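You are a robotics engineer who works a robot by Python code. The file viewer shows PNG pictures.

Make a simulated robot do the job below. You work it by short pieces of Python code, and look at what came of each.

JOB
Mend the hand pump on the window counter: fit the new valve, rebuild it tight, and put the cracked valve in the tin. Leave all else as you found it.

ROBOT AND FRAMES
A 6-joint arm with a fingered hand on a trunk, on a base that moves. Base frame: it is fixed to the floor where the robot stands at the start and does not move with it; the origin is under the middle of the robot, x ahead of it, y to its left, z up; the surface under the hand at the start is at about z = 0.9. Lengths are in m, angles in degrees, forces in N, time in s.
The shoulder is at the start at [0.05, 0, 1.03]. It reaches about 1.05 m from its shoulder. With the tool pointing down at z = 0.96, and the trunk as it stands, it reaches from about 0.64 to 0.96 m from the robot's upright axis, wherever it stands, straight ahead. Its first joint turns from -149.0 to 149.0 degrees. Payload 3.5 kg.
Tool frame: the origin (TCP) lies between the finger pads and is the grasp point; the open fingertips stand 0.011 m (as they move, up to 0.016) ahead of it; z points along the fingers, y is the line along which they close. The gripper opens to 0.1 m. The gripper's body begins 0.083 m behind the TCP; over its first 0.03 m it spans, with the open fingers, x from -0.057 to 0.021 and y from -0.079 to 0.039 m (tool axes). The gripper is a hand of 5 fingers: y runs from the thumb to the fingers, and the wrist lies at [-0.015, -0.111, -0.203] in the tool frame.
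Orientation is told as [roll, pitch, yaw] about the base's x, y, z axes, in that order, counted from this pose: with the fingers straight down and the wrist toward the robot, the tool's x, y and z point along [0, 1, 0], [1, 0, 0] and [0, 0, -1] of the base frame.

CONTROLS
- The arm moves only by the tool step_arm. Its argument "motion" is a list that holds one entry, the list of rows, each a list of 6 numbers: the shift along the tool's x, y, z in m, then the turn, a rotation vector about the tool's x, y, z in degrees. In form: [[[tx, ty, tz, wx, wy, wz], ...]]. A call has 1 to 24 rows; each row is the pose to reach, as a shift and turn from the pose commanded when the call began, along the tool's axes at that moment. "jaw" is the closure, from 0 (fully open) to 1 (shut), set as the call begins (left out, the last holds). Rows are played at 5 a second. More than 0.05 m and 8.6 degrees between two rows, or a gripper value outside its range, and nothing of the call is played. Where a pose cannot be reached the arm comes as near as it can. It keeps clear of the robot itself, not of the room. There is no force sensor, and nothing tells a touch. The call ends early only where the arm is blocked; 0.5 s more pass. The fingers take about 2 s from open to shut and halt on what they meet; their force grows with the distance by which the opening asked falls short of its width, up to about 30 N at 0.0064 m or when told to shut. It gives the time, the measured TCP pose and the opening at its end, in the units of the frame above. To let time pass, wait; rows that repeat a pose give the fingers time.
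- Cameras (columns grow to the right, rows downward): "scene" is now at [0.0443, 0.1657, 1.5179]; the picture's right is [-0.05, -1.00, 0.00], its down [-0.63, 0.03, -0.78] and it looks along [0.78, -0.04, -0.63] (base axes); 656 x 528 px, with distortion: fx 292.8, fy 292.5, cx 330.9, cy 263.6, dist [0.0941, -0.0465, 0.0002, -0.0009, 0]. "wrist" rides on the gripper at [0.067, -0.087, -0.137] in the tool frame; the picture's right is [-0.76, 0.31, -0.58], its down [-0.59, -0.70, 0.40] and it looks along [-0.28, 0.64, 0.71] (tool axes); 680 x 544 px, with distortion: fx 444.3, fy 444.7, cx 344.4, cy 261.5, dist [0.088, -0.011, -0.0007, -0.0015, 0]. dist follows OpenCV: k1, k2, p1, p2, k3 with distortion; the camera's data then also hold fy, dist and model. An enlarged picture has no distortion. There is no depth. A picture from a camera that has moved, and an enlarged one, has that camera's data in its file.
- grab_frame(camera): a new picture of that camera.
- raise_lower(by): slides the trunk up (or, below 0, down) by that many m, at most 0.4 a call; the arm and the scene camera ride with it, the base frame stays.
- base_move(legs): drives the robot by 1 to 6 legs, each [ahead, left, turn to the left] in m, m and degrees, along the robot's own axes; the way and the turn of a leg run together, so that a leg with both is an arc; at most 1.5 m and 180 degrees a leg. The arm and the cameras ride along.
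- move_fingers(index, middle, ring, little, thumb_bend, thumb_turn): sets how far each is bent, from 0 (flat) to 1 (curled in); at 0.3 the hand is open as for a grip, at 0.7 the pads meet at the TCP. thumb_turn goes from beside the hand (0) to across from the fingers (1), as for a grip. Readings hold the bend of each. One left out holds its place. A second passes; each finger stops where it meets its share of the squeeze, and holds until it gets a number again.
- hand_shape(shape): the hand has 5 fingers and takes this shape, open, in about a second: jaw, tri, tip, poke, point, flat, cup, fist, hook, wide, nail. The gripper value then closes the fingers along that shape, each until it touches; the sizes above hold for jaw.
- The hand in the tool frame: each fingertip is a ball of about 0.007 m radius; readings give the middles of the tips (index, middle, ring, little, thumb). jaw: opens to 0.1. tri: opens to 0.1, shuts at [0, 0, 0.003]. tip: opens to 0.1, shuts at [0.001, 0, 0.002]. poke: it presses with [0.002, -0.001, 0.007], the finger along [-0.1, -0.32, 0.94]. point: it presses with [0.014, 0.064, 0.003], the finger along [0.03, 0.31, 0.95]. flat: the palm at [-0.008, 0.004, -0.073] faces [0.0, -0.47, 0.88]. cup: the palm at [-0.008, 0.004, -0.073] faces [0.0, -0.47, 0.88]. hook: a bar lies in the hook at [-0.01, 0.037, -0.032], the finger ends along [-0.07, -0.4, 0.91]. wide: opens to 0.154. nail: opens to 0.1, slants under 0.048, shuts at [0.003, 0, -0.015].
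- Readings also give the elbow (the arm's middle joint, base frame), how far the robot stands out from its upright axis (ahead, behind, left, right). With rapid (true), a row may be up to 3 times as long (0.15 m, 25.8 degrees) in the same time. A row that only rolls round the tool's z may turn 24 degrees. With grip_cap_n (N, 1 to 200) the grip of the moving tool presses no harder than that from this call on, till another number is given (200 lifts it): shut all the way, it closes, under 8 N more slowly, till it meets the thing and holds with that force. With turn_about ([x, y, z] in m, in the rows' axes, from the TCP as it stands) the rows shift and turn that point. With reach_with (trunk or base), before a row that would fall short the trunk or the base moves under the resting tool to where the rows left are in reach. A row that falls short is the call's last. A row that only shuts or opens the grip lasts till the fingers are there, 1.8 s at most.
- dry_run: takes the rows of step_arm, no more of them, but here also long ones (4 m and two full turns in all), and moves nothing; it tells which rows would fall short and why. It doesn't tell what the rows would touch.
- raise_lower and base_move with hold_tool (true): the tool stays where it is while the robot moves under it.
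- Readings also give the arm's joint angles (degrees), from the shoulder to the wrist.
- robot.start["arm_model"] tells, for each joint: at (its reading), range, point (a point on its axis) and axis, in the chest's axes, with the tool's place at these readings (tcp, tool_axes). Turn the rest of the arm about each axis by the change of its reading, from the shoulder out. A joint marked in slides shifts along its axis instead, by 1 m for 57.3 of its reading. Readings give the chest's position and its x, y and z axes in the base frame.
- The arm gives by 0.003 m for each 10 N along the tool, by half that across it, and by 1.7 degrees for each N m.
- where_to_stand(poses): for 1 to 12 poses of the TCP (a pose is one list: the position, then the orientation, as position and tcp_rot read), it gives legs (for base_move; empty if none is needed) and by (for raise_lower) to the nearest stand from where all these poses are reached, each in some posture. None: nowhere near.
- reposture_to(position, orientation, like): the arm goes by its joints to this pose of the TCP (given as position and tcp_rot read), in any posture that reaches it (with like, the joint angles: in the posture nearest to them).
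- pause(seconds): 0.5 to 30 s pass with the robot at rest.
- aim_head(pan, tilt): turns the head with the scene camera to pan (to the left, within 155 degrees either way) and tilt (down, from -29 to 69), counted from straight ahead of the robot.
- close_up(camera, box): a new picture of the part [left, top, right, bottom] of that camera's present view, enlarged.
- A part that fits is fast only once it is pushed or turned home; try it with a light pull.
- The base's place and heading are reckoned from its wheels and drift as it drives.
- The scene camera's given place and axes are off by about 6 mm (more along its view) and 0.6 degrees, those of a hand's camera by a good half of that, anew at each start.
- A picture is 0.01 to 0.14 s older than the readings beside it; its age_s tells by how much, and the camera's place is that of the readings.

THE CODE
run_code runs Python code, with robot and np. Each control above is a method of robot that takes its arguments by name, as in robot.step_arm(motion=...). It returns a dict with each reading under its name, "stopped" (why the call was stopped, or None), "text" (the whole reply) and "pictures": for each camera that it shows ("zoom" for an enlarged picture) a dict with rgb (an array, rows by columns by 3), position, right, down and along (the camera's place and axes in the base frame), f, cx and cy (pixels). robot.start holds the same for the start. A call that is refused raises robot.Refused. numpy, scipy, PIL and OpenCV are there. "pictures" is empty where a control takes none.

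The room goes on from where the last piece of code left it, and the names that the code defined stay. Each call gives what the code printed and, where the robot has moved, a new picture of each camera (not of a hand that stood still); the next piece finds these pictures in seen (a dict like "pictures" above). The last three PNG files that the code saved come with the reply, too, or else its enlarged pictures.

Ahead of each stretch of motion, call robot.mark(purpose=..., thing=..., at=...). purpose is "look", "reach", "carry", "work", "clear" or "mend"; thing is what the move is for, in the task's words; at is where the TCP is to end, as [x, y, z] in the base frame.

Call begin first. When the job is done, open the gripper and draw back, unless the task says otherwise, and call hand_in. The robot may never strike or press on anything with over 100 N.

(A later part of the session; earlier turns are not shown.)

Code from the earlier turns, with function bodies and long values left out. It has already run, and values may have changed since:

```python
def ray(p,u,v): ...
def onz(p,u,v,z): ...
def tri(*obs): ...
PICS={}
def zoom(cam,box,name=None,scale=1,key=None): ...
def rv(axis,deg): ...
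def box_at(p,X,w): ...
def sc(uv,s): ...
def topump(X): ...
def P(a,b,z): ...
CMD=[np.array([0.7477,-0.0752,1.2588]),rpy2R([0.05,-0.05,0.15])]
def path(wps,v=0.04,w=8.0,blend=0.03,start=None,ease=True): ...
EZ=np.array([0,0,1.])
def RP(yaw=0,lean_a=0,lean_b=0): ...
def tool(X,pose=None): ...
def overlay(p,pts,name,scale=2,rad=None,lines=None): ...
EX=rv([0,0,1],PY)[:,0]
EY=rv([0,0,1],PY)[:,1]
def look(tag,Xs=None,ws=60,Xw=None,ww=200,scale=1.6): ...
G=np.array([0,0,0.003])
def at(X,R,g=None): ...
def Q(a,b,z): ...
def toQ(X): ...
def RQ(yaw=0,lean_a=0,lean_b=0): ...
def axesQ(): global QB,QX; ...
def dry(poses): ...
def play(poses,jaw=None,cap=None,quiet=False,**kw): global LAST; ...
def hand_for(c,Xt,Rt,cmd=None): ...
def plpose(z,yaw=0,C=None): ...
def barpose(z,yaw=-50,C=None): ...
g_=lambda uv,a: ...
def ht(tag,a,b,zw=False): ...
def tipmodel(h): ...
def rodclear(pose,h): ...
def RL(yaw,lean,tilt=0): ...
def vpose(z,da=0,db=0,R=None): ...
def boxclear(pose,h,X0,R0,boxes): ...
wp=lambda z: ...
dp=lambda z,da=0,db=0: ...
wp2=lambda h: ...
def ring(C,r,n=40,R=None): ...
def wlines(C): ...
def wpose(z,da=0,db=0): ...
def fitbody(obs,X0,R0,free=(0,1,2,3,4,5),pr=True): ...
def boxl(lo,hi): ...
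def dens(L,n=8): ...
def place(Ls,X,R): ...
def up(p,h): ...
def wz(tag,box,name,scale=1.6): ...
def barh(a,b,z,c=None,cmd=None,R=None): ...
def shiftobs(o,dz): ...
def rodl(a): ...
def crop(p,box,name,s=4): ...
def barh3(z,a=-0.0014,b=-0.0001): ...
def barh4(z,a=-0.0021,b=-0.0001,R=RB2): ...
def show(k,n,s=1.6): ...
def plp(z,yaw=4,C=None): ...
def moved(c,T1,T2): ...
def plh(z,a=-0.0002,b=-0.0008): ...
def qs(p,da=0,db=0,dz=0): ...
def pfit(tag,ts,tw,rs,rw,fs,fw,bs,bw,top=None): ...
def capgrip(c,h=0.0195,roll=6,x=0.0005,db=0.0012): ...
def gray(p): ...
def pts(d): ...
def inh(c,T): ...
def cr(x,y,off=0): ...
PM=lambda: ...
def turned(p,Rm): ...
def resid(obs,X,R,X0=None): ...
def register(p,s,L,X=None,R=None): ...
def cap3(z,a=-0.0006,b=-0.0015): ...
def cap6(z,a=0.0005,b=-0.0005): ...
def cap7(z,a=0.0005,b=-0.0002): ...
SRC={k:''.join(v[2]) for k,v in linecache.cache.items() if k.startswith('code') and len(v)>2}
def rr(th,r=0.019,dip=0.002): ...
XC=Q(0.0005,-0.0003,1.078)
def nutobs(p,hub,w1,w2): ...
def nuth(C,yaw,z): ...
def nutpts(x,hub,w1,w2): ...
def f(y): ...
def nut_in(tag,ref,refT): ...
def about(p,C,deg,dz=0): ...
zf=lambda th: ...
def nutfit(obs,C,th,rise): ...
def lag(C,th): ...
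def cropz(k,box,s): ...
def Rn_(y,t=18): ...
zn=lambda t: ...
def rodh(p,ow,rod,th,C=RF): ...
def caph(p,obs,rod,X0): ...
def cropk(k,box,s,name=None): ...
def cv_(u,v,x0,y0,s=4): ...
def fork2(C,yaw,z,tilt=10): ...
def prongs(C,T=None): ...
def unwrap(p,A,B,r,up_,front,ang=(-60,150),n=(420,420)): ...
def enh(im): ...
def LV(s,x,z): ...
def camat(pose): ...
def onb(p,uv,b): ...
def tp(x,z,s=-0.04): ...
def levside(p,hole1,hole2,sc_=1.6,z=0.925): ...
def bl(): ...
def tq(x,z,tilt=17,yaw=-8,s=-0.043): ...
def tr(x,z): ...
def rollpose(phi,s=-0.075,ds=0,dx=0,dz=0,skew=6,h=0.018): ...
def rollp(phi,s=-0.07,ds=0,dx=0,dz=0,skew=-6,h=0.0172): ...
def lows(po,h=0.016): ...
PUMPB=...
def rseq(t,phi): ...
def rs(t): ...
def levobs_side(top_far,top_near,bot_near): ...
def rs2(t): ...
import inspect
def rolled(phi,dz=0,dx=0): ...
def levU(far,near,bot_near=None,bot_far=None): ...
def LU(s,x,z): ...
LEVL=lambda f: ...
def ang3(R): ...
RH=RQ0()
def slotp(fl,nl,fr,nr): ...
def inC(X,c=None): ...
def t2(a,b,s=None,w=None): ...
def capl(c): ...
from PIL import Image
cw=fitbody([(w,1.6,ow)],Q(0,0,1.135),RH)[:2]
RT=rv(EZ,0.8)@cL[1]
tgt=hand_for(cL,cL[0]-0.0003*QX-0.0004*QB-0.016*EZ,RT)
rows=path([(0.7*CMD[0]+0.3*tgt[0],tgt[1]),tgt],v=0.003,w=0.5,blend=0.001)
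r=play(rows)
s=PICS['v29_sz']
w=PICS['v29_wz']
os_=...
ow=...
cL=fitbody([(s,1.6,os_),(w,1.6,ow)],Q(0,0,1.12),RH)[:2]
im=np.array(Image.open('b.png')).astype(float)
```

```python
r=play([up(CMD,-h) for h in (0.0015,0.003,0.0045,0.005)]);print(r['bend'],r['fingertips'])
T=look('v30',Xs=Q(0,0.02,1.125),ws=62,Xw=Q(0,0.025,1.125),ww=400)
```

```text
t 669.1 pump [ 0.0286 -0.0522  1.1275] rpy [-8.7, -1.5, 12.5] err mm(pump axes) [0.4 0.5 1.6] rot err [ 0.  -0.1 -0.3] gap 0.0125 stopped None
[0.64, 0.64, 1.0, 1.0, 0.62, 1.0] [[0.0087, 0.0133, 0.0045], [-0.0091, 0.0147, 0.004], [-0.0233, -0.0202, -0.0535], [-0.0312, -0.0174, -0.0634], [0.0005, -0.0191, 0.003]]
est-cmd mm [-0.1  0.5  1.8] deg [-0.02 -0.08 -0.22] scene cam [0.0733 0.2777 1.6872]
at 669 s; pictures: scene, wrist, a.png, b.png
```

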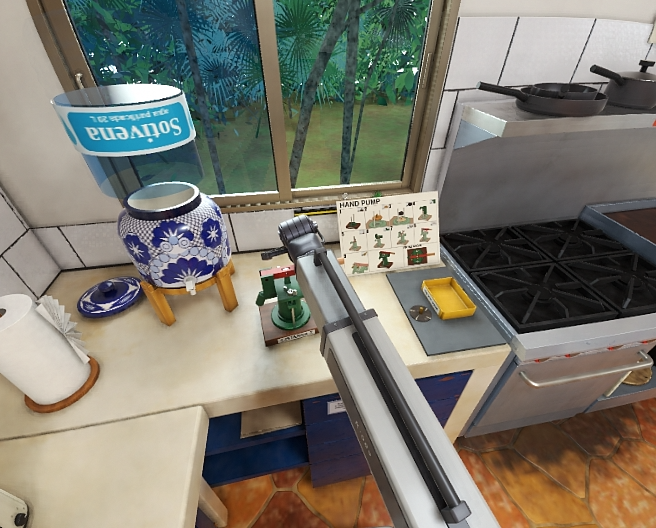

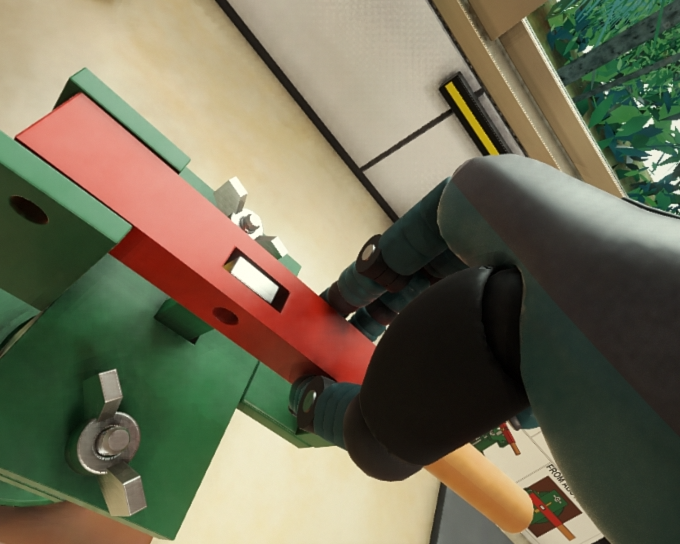

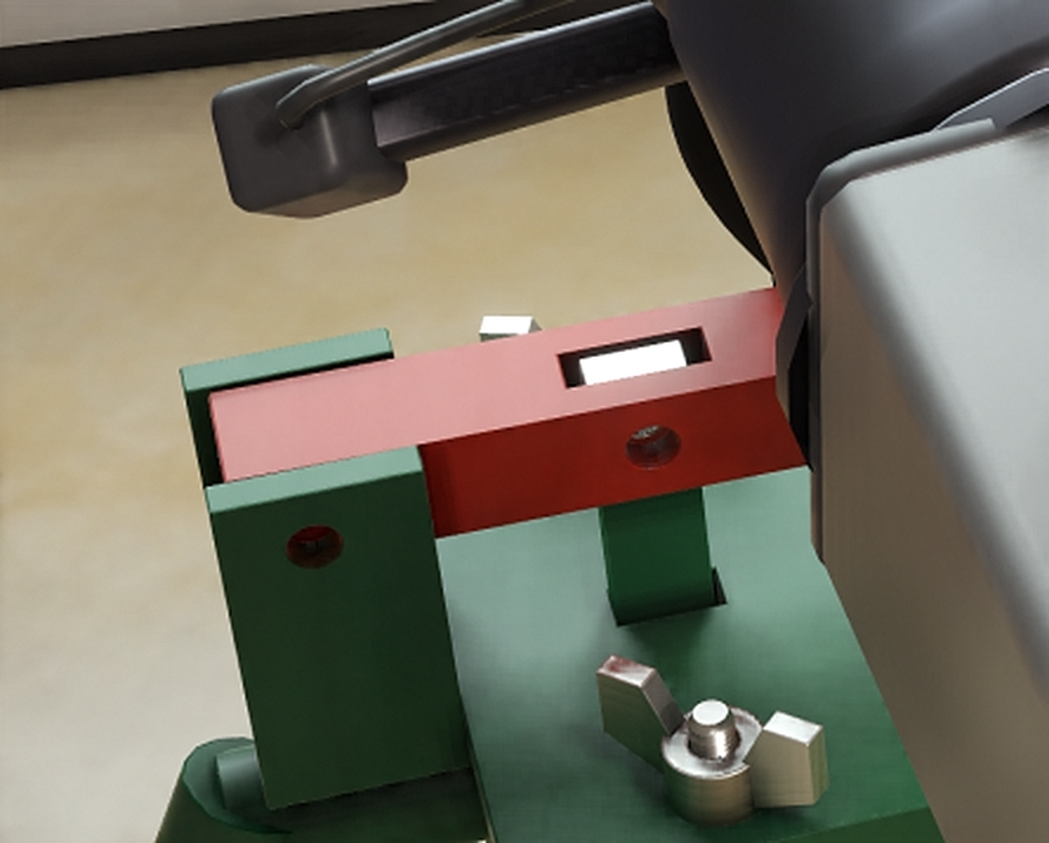

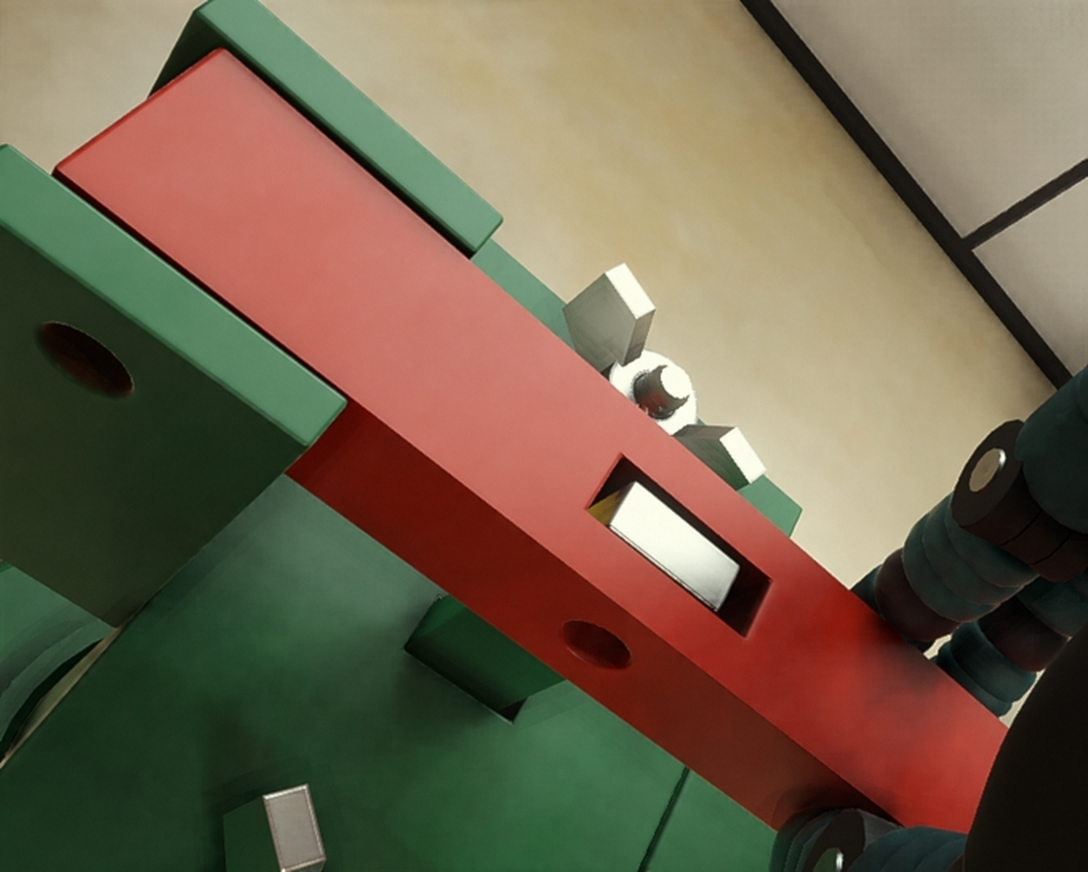

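```python
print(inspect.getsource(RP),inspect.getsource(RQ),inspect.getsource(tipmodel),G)
def RPIN(lean,roll=0,ax=None,by=None):
    ax=QX if ax is None else ax;by=np.cross(EZ,ax)
    R0=np.c_[ax,-by,-EZ]
    return rv(ax,-roll)@rv(by,-lean)@R0
for lean in (15,22,30,38):
    out=[]
    for nm,X,ax in [('piv0',Q(-0.085,0.059,1.1245),QX),('piv1',Q(-0.027,0.059,1.1245),QX),('link0',Q(-0.08,0,1.1245),QX),('link1',Q(-0.02,0,1.1245),QX),('pickA',P(-0.12,-0.168,0.909),EX),('pickB',P(-0.123,-0.245,0.909),EX)]:
        t=dry([at(X,RPIN(lean,0,ax))]);out.append(nm+':'+('ok' if 'every row' in t else t[:150]))
    print(lean,out)
for k in ['code26','code27','code28','code29','code30']: print('---',k,SRC[k][:1300])
```

```text
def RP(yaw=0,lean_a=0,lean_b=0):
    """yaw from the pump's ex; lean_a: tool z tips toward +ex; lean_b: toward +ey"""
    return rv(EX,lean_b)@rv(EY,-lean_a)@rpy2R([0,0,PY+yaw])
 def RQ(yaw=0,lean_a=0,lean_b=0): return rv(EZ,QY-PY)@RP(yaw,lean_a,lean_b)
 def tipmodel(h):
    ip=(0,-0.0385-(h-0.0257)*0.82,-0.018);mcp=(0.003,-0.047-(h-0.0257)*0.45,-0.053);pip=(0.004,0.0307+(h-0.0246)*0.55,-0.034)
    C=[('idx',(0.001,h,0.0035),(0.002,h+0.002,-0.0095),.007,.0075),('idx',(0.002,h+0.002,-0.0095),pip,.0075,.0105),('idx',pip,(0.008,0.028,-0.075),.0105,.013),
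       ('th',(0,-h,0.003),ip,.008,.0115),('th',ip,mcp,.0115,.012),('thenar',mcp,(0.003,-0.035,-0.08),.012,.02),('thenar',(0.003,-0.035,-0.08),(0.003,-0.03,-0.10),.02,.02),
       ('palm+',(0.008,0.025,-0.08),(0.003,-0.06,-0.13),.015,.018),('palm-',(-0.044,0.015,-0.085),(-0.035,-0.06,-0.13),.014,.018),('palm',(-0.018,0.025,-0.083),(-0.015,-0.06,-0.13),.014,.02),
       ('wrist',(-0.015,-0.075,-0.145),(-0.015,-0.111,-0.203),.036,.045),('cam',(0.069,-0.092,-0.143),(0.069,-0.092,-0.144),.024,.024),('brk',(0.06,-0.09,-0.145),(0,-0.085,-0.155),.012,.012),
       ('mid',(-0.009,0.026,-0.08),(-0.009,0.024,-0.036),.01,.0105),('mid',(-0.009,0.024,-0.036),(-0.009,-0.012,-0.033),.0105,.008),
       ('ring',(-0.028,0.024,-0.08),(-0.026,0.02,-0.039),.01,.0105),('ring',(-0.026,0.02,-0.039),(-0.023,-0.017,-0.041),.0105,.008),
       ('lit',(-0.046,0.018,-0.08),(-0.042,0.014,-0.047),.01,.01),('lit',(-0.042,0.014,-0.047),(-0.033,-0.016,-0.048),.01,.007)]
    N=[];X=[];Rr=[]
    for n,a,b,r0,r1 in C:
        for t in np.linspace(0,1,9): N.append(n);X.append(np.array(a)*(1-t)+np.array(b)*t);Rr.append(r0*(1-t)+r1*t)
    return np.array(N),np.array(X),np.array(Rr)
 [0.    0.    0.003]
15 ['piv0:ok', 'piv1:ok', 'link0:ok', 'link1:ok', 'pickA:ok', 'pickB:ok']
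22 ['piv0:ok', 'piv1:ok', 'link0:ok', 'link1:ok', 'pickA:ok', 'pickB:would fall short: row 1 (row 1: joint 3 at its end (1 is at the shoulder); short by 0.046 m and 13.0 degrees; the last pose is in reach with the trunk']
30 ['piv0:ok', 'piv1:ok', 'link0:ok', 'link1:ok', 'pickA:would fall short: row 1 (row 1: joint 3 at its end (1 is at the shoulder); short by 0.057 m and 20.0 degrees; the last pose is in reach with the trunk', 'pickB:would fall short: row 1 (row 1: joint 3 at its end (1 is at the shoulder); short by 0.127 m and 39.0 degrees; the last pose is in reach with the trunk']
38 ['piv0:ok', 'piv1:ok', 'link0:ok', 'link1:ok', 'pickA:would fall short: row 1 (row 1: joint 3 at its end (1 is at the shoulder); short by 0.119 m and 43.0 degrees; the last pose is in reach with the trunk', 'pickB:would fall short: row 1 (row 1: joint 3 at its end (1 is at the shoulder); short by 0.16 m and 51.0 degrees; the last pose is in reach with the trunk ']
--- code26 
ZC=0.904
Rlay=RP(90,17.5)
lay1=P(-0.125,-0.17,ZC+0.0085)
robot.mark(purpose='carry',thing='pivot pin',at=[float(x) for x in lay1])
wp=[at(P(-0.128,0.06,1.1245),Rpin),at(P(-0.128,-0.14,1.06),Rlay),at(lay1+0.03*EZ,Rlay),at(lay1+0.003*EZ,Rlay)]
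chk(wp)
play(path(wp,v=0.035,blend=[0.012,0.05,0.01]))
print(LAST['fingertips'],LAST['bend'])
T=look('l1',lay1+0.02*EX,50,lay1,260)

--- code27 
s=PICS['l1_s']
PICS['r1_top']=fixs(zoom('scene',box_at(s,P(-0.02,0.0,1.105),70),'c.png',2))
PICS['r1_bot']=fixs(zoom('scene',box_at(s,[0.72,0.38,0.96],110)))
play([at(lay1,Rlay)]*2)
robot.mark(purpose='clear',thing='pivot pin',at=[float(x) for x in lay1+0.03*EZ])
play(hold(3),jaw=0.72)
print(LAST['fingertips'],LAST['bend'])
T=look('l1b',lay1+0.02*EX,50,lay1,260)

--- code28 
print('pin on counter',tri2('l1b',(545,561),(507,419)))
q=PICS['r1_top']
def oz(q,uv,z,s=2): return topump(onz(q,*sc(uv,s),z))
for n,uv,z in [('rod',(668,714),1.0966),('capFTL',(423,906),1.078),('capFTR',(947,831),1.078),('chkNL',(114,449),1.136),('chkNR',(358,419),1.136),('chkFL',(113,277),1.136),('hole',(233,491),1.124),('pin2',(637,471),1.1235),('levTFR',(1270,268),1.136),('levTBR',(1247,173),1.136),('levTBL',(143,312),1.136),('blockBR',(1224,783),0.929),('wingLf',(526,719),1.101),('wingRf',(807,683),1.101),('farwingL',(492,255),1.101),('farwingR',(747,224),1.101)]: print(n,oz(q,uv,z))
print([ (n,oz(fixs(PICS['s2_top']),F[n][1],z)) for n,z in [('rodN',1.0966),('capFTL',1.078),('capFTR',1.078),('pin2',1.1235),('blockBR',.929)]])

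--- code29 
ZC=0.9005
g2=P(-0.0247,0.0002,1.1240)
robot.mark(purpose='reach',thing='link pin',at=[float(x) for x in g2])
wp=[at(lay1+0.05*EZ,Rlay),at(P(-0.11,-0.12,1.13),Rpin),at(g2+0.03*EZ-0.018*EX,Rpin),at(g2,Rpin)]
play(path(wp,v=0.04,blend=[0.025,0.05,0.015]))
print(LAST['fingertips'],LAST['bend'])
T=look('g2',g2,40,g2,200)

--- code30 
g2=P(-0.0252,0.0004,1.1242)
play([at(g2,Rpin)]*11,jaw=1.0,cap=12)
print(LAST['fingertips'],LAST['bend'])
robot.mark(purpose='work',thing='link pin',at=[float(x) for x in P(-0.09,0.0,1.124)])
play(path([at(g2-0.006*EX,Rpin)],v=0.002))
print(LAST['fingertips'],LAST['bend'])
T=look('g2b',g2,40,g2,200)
at 669 s; pictures: scene, wrist
```

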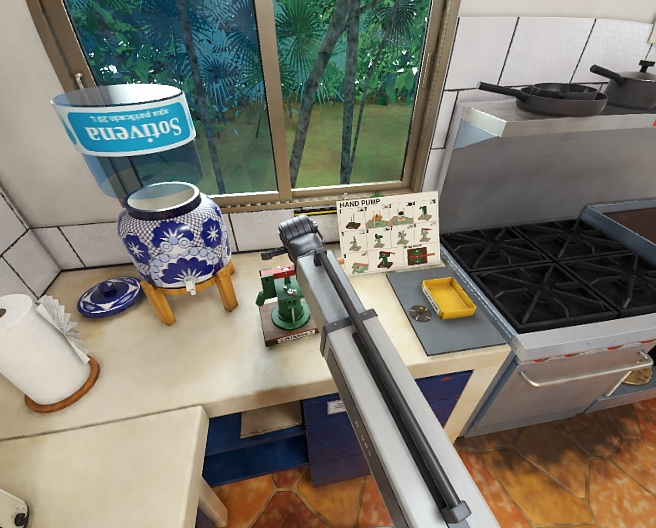

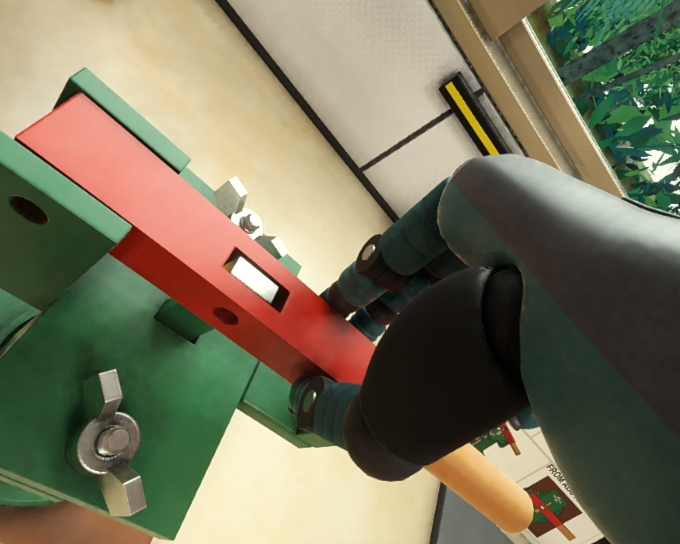

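```python
p0=(CMD[0].copy(),CMD[1].copy())
robot.mark(purpose='clear',thing='lever',at=(p0[0]+0.05*EZ).tolist())
r=play([p0]*4,jaw=0.58);print(r['fingertips'])
r=play(path([up(p0,0.022),(p0[0]+0.05*EZ-0.02*QX,rv(QX,5)@p0[1])],v=0.014,blend=0.008))
T=look('v31',Xs=Q(0,0.02,1.125),ws=62,Xw=Q(0,0.025,1.125),ww=330)
s=PICS['v31_s']
q=zoom('scene',box_at(PICS['v31_s'],P(-0.1,-0.2,0.908),45),'c.png',1.6)
```

```text
t 671.0 pump [ 0.0281 -0.0522  1.1252] rpy [-8.8, -1.6, 12.4] err mm(pump axes) [-0.2  0.4 -0.7] rot err [-0.1 -0.2 -0.4] gap 0.0427 stopped None
[[0.0092, 0.0284, 0.0031], [-0.0082, 0.028, 0.0036], [-0.0244, -0.0159, -0.0415], [-0.0338, -0.0163, -0.0485], [0.0006, -0.0289, 0.0026]]
t 673.4 pump [ 0.0078 -0.0547  1.1745] rpy [-3.8, -1.4, 12.7] err mm(pump axes) [-0.7  0.7 -1.4] rot err [-0.1 -0.2  0.1] gap 0.0427 stopped None
est-cmd mm [-0.3  0.7 -0.7] deg [-0.09 -0.2   0.1 ] scene cam [0.0731 0.2776 1.6872]
at 673 s; pictures: scene, wrist, a.png, b.png, c.png
```

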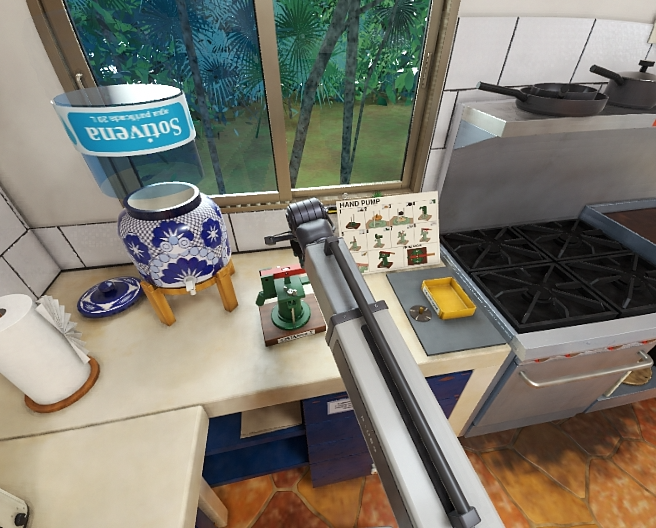

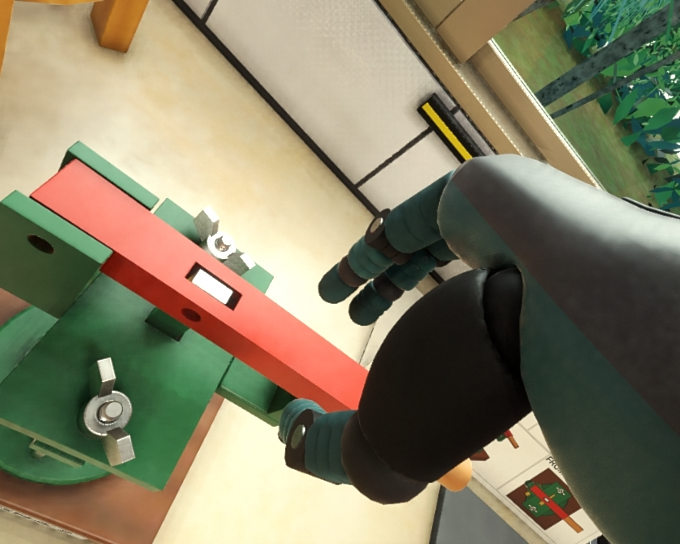

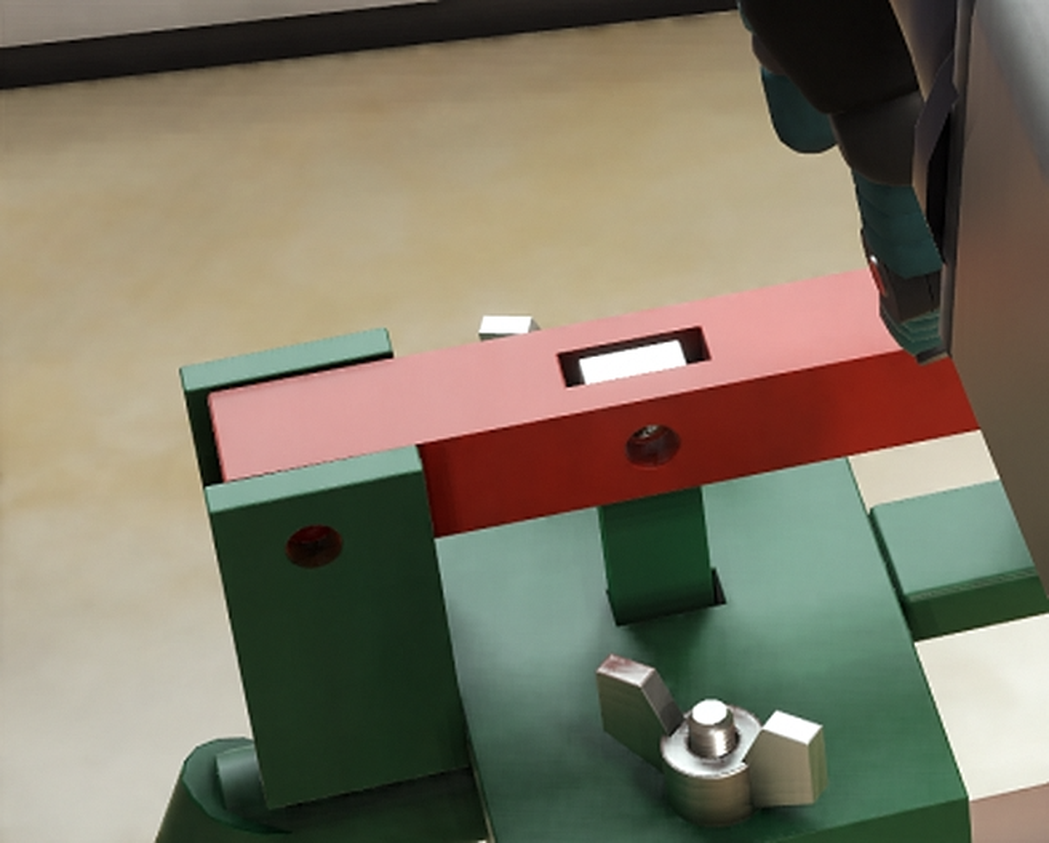

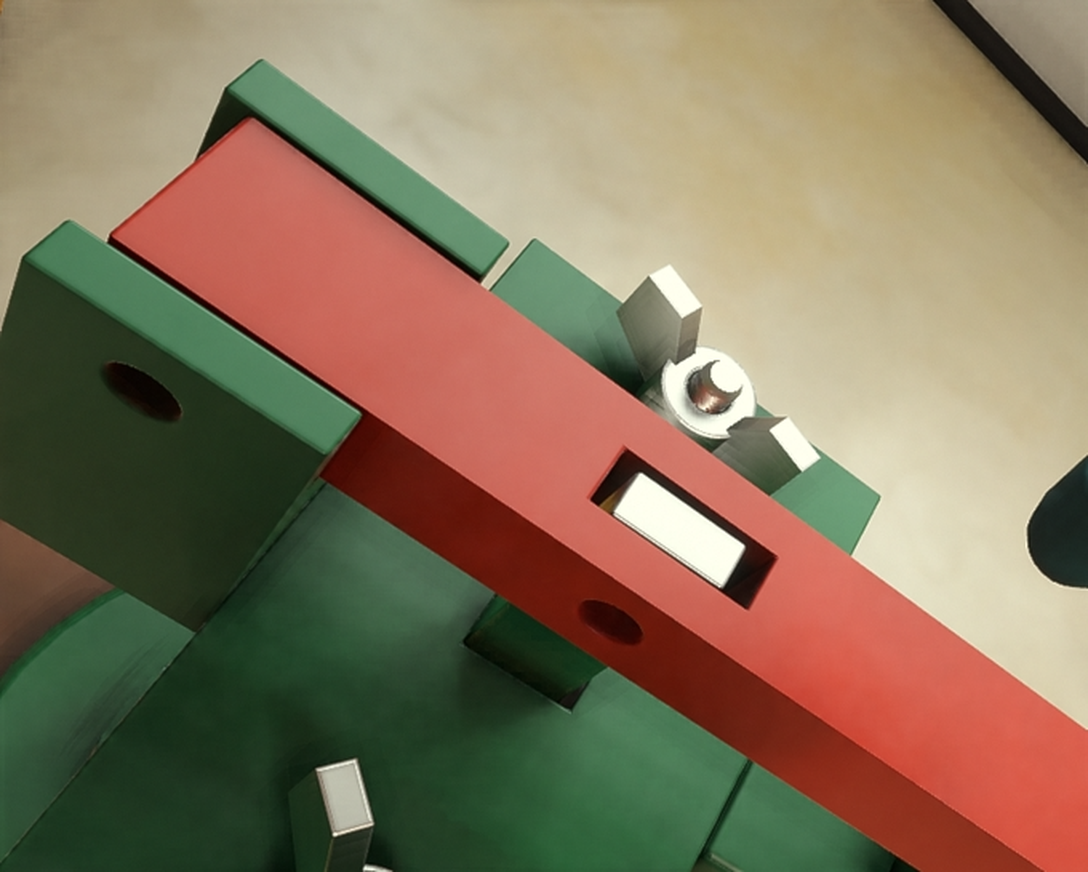

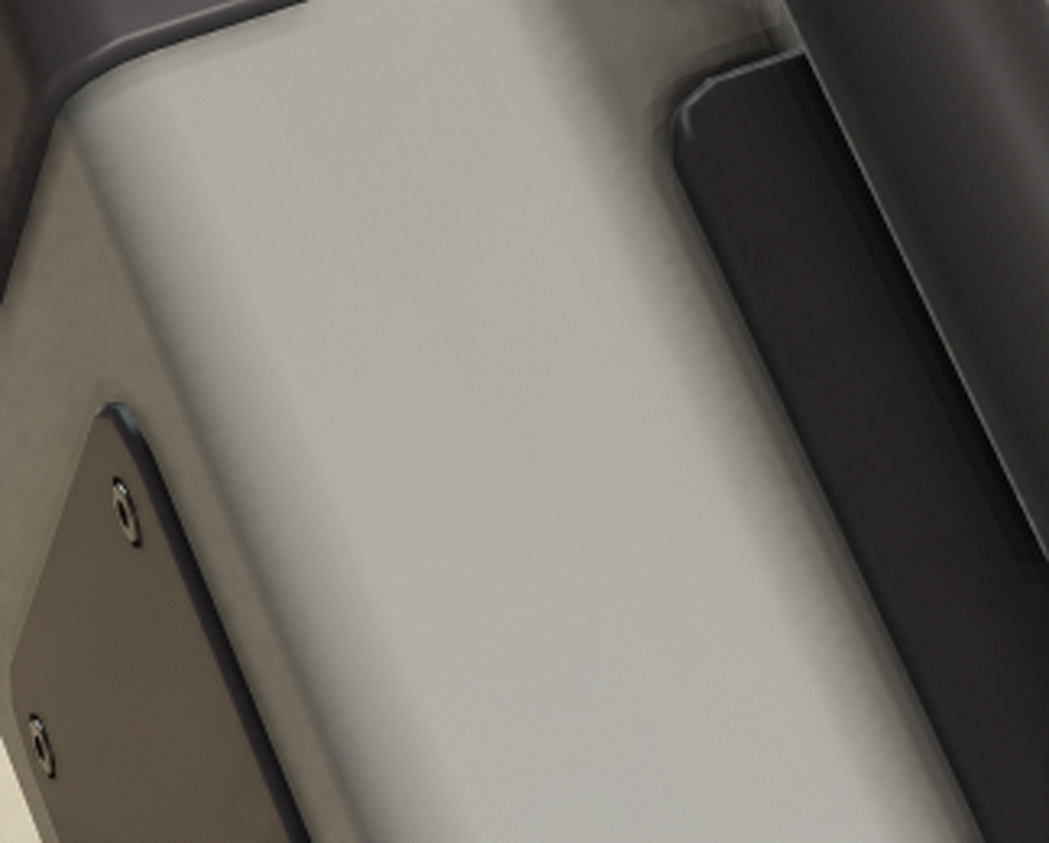

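```python
s=PICS['v31_sz'];w=PICS['v31_wz']
os_=[('p',(0.012,0.072,0.022),(207,394)),('p',(-0.012,0,0.011),(653,445))]+levU([(400,358),(868,269)],[(420,444),(900,351)],[(437,538),(978,430)])+slotp((556,354),(567,388),(703,326),(712,359))
ow=[('p',(-0.012,0.072,0.022),(108,238)),('p',(0.012,0.072,0.022),(248,116)),('p',(-0.012,0,0.011),(611,622))]+slotp((624,446),(588,499),(778,558),(749,610))+levU([(490,290),(1087,729)],[(362,414),(1040,870)],[(320,477),(910,870)])
cL=fitbody([(s,1.6,os_),(w,1.6,ow)],Q(0,0,1.114),RH)[:2];print(ang3(cL[1]))
PT={}
for n,a,b in [('innerR',(416,446),(362,414)),('outerR',(422,471),(326,456)),('innerL',(205,487),(68,220)),('outerL',(210,513),(22,261)),('far innerR',(392,351),(484,275)),('far outerR',(386,328),(510,244)),('far outerL',(179,369),(262,59)),('far innerL',(183,392),(227,90)),('cheek hole',(314,546),(142,391)),('sNL',(618,626),(463,643)),('sNR',(727,603),(571,713)),('link hole',(653,445),(611,622)),('plFL',(579,360),(639,472)),('plFR',(683,340),(745,546))]:
    PT[n]=t2(a,b,s,w);print(n,PT[n])
for x in [(-0.012,0.06,0.011),(0.012,0.06,0.011),(-0.012,0,0.011),(0,-0.079,0),(0,0.072,0)]: print(x,toQ(cL[0]+cL[1]@np.array(x)))
s2=PICS['v15_sz2']
PIN={}
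for n,hf,tp in [('A',(504,813),(453,622)),('B',(840,766),(779,583))]:
    a=onz(s2,*sc(hf,1.6),0.9075);b=onz(s2,*sc(tp,1.6),0.9035);PIN[n]=(a,b)
    d=topump(b)-topump(a);print(n,topump(a),topump(b),np.linalg.norm(d),np.degrees(np.arctan2(d[1],d[0])))
for n,(a,b) in PIN.items():
    ax=(b-a)*[1,1,0];ax/=np.linalg.norm(ax)
    for lean in (10,14,17,20,24):
        print(n,lean,dry([at(a+0.007*ax,RPIN(lean,0,ax))])[:90])
```

```text
Q [-0.0013 -0.0013  1.1134] P [ 0.0211 -0.0092  1.1134] rot about a,b,z (Q) [-0.64 -0.86 -1.46] res mm max/rms 0.77 0.32
roll -0.9 pitch(pivot end up) -0.6 Qyaw -1.5
innerR (array([-0.0139,  0.0389,  1.136 ]), 0.0001)
outerR (array([-0.0209,  0.039 ,  1.1362]), 0.0001)
innerL (array([-0.014 ,  0.0742,  1.1366]), 0.0002)
outerL (array([-0.0208,  0.0742,  1.1364]), 0.0003)
far innerR (array([0.0115, 0.0386, 1.1368]), 0.0002)
far outerR (array([0.0175, 0.0386, 1.1373]), 0.0002)
far outerL (array([0.0193, 0.0741, 1.1358]), 0.0003)
far innerL (array([0.0125, 0.0742, 1.136 ]), 0.0005)
cheek hole (array([-0.0205,  0.0587,  1.1245]), 0.0001)
sNL (array([-0.006 ,  0.0085,  1.0786]), 0.0)
sNR (array([-0.0068, -0.0112,  1.0791]), 0.0)
link hole (array([-0.0133, -0.0007,  1.1249]), 0.0001)
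plFL (array([0.0022, 0.0082, 1.1342]), 0.0001)
plFR (array([ 0.003 , -0.0098,  1.133 ]), 0.0006)
(-0.012, 0.06, 0.011) [-0.012   0.0591  1.1236]
(0.012, 0.06, 0.011) [0.012  0.0585 1.124 ]
(-0.012, 0, 0.011) [-0.0135 -0.0008  1.1243]
(0, -0.079, 0) [-0.0034 -0.0802  1.1143]
(0, 0.072, 0) [0.0005 0.0707 1.1126]
A [-0.1268 -0.1687  0.9075] [-0.0703 -0.1693  0.9035] 0.05672747725574737 -0.6638293325583431
B [-0.1284 -0.2466  0.9075] [-0.0732 -0.2482  0.9035] 0.05540919313405357 -1.653557796303448
A 10 every row is in reach
A 14 every row is in reach
A 17 every row is in reach
A 20 every row is in reach
A 24 every row is in reach
B 10 every row is in reach
B 14 every row is in reach
B 17 every row is in reach
B 20 every row is in reach
B 24 would fall short: row 1 (row 1: joint 3 at its end (1 is at the shoulder); short by 0.119
at 673 s; pictures: scene, wrist
```

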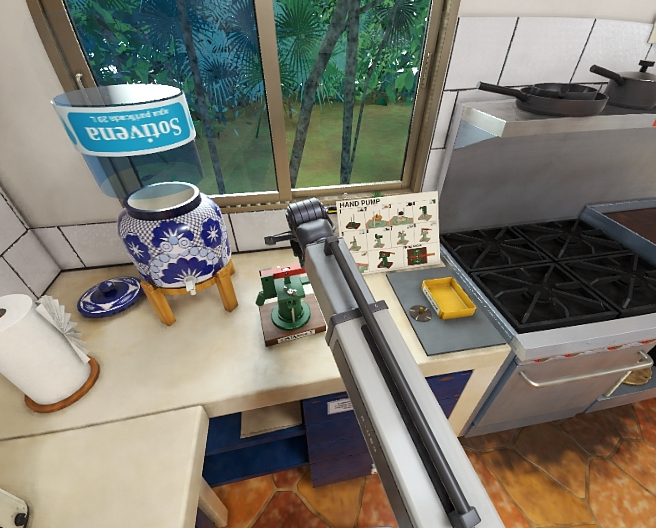

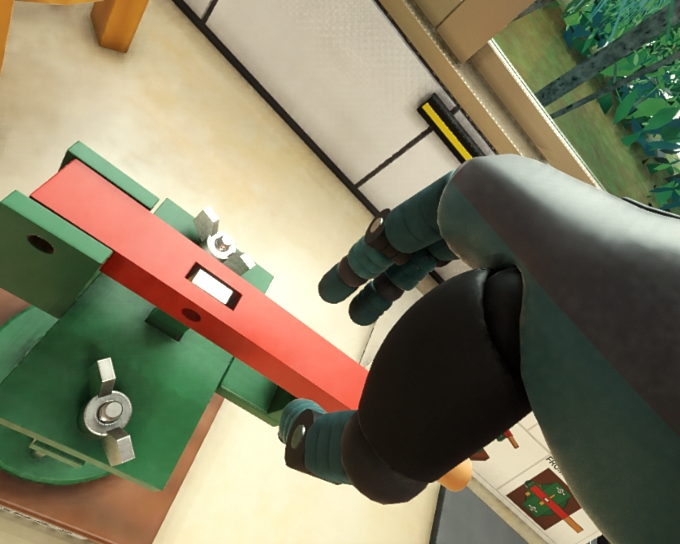

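```python
PUMPL=PUMPB+[((-0.0195,0.04,-0.012),(0.0195,0.076,0.058)),((-0.012,-0.181,0.036),(0.012,0.072,0.058)),((-0.075,-0.022,0),(-0.03,0.022,0.0215)),((-0.045,-0.045,-0.15),(0.045,0.045,0)),((-0.065,-0.015,-0.15),(0.065,0.015,0))]
a,b=PIN['A'];axA=(b-a)*[1,1,0];axA/=np.linalg.norm(axA)
RA=RPIN(17,0,axA)
gA=at(a+0.0062*axA+0.0012*EZ,RA)
hov=up(gA,0.022)
robot.mark(purpose='reach',thing='pivot pin',at=gA[0].tolist())
LAST=robot.hand_shape(shape='tip')
rows=path([(P(-0.11,-0.13,1.13),RP(-55,10)),(up(gA,0.08)),hov],v=0.04,w=8,blend=[0.06,0.03])
print(len(rows),[boxclear(p_,0.03,XC,RH,PUMPL) for p_ in rows])
r=play(rows,jaw=0.72);print(r['fingertips'],r['joint angles'])
T=look('w1',Xw=a+0.025*axA,ww=300)
```

```text
15 [(0.0271, 'idx'), (0.0223, 'idx'), (0.0255, 'idx'), (0.0374, 'idx'), (0.0535, 'idx'), (0.0709, 'idx'), (0.0793, 'th'), (0.0865, 'th'), (0.0926, 'th'), (0.0959, 'th'), (0.0892, 'cam'), (0.0659, 'cam'), (0.0444, 'cam'), (0.0366, 'cam'), (0.0364, 'cam')]
t 677.8 pump [-0.1221 -0.1659  0.9347] rpy [16.9, 0.0, -83.6] err mm(pump axes) [-0.6  2.8  1.1] rot err [-0.   0.1  0.2] gap 0.0281 stopped None
[[0.0007, 0.0211, 0.0041], [-0.0092, -0.0122, -0.032], [-0.0244, -0.0159, -0.0415], [-0.033, -0.0166, -0.0484], [-0.0003, -0.0219, 0.0033]] [-22.6, 81.5, 0.0, 1.6, -40.7, -80.2, 118.7]
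est-cmd mm [-1.7  3.1  0.9] deg [-0.02  0.03  0.24] scene cam [0.0727 0.2775 1.6872]
at 678 s; pictures: scene, wrist, b.png
```

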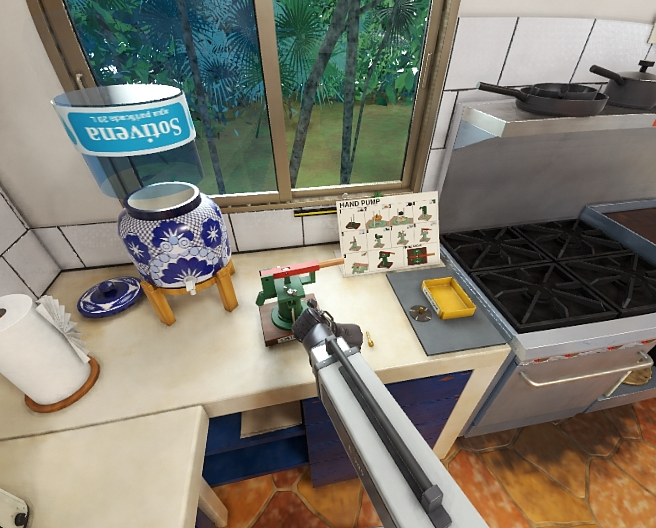

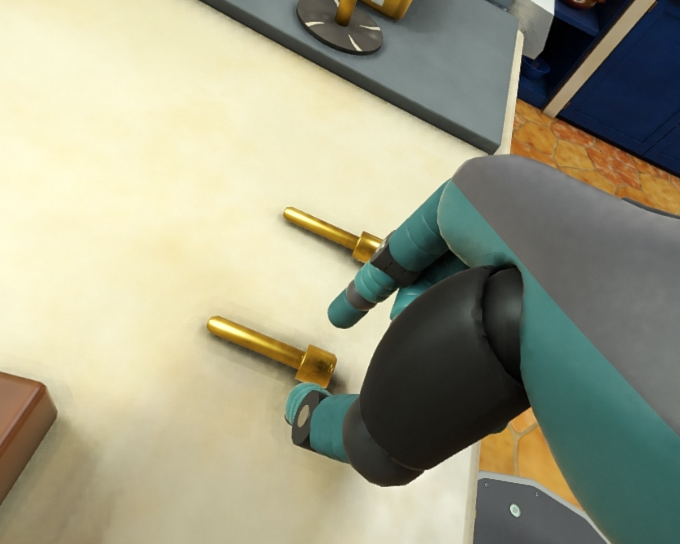

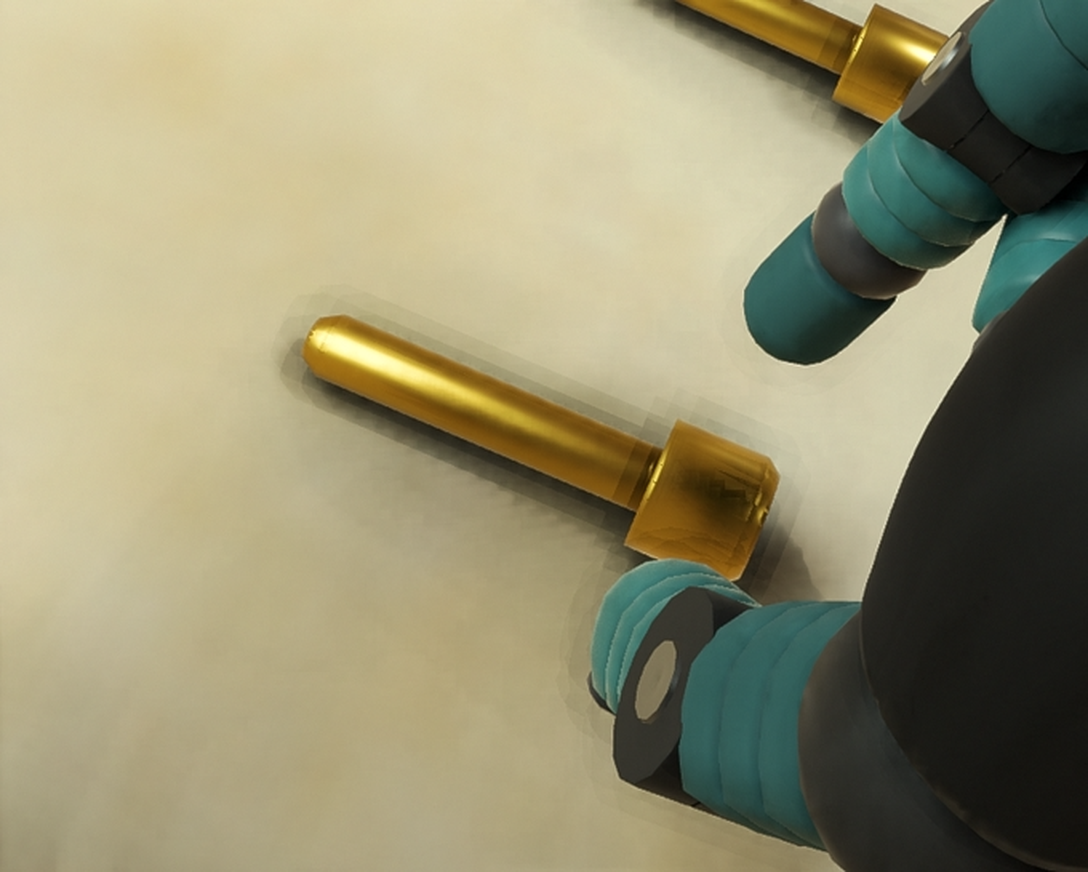

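```python
w=PICS['w1_wz']
def mid2(a,b): return ((a[0]+b[0])/2,(a[1]+b[1])/2)
def rayang(p,a,b,s=1.6):
    r1=ray(p,*sc(a,s))[1];r2=ray(p,*sc(b,s))[1];return np.arccos(r1@r2)
sh=((678,420),(625,545));tp=((343,315),(317,377))
for zc in (0.899,0.900,0.901):
    S=onz(w,*sc(mid2(*sh),1.6),zc+0.0075);E=onz(w,*sc(mid2(*tp),1.6),zc+0.004)
    d=topump(E)-topump(S)
    print(zc,topump(S),topump(E),'len',np.linalg.norm(d).round(4),'yaw',np.degrees(np.arctan2(d[1],d[0])).round(1),'dia',(rayang(w,*sh)*np.linalg.norm(S-w['position'])).round(5),(rayang(w,*tp)*np.linalg.norm(E-w['position'])).round(5))
s2=PICS['v15_sz2']
print(tri((s2,*sc((492,768),1.6)),(w,*sc(mid2(*sh),1.6)))[0]-0, topump(tri((s2,*sc((492,768),1.6)),(w,*sc(mid2(*sh),1.6)))[0]),topump(tri((s2,*sc((454,628),1.6)),(w,*sc(mid2(*tp),1.6)))[0]))
print(topump(tool(G,gA)))
show('l2b_wz','b.png')
```

```text
0.899 [-0.1162 -0.1707  0.9065] [-0.0745 -0.1707  0.903 ] len 0.0418 yaw -0.0 dia 0.01582 0.00784
0.9 [-0.1161 -0.1702  0.9075] [-0.0747 -0.1702  0.904 ] len 0.0416 yaw -0.0 dia 0.01573 0.0078
0.901 [-0.116  -0.1697  0.9085] [-0.0748 -0.1698  0.905 ] len 0.0414 yaw -0.1 dia 0.01564 0.00775
[0.6336 0.2002 0.9099] [-0.116  -0.1686  0.9099] [-0.0752 -0.1684  0.9078]
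[-0.1206 -0.1687  0.9087]
at 678 s; pictures: b.png
```

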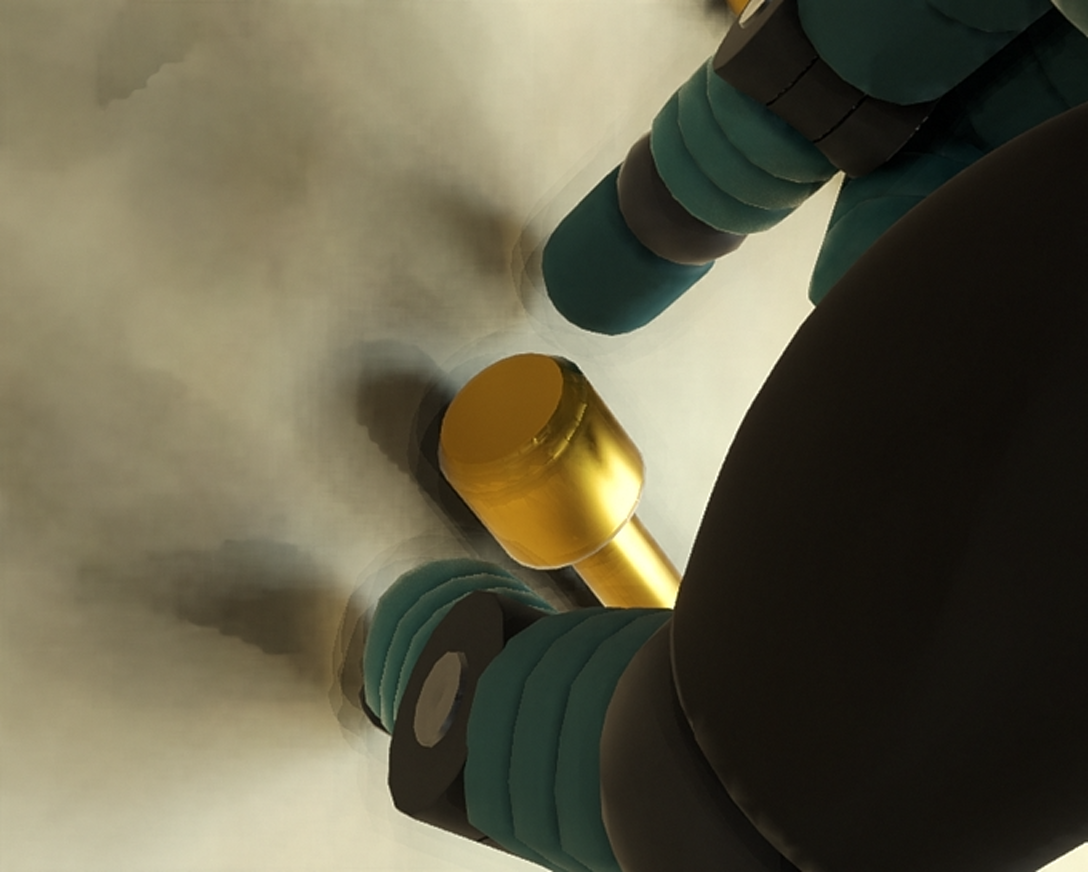

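```python
SA=P(-0.116,-0.1693,0.909);RA=RPIN(17,0,EX)
off=w['T'][0]-w['cmd'][0]
gA=at(SA-0.0070*EX+0.0006*EZ-0.6*off,RA)
r=play(path([up(gA,0.008),gA],v=0.008,blend=0.004))
T=look('w2',Xw=SA+0.015*EX,ww=260)
for t in r['fingertips'][:1]+r['fingertips'][4:]: print(topump(T[0]+T[1]@np.array(t)))
def pinl(S,E,rh=0.008):
    ax=(E-S)/np.linalg.norm(E-S);y=np.cross(EZ,ax);y/=np.linalg.norm(y);R=np.c_[y,np.cross(ax,y),ax]
    return [ring(S,rh,40,R),ring(S-0.012*ax,rh,40,R),ring(S+0.0415*ax,0.004,30,R),np.array([S,S+0.045*ax])]
overlay(PICS['w2_wz'],[],'b.png',1.6,lines=pinl(SA,SA+0.0415*EX-0.004*EZ))
```

```text
t 679.0 pump [-0.1232 -0.1695  0.9118] rpy [17.0, -0.1, -83.1] err mm(pump axes) [-0.3  1.7 -0.1] rot err [-0.1 -0.   0. ] gap 0.0287 stopped None
est-cmd mm [-0.9  1.9 -0.1] deg [-0.09 -0.01  0.03] scene cam [0.0725 0.2774 1.6873]
[-0.1218 -0.1904  0.9082]
[-0.123  -0.1474  0.9086]
at 679 s; pictures: scene, wrist, b.png
```

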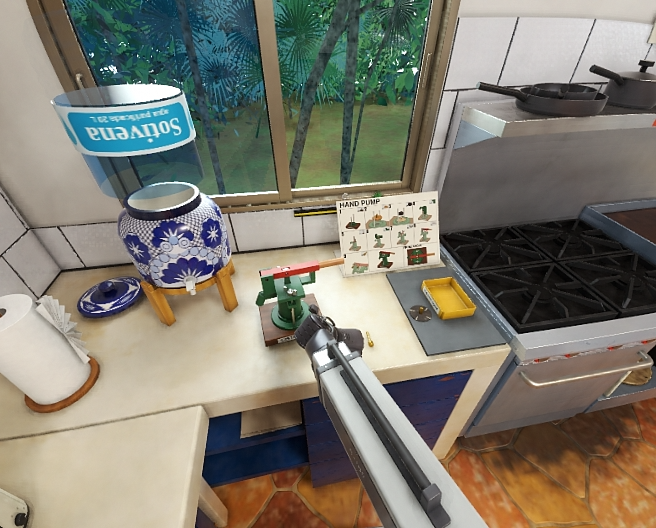

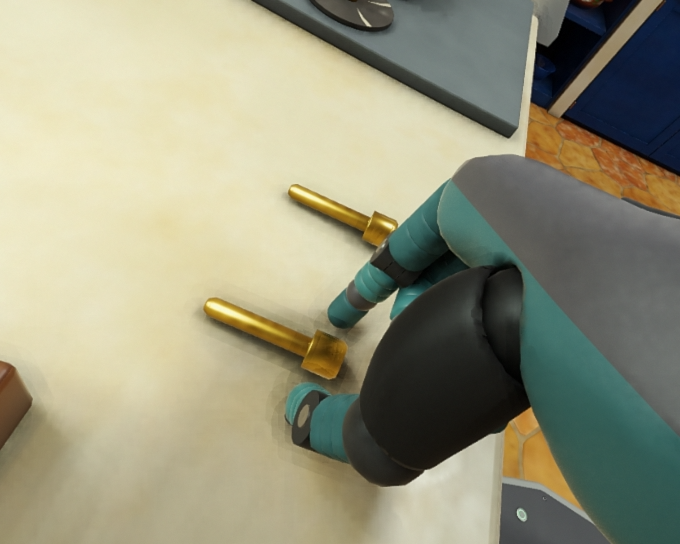

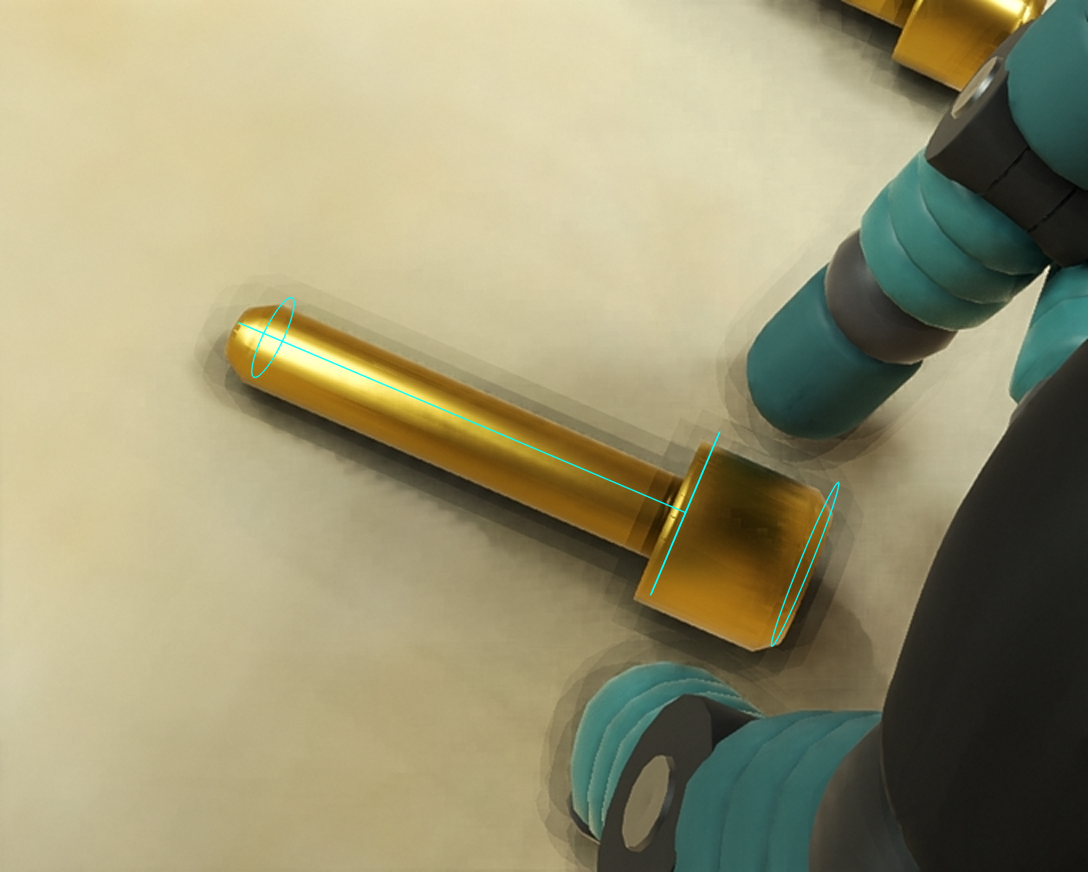

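```python
g2=(CMD[0]+0.0008*EX+0.0003*EY,CMD[1])
r=play([g2]*8,jaw=1.0,cap=12);print(r['bend'],r['fingertips'])
T=look('w3',Xw=SA+0.015*EX,ww=260)
```

```text
t 681.6 pump [-0.1234 -0.1705  0.9124] rpy [17.0, -0.1, -83.2] err mm(pump axes) [-1.4  0.4  0.5] rot err [-0.1 -0.  -0.1] gap 0.0124 stopped None
[0.64, 1.0, 1.0, 1.0, 0.65, 1.0] [[0.0024, 0.0134, 0.0035], [-0.0077, -0.0166, -0.0457], [-0.0225, -0.0195, -0.052], [-0.0322, -0.0177, -0.0604], [0.0008, -0.0132, 0.0032]]
est-cmd mm [-2.1  1.2 -0.2] deg [-0.07 -0.01 -0.03] scene cam [0.0725 0.2773 1.6872]
at 682 s; pictures: scene, wrist, b.png
```

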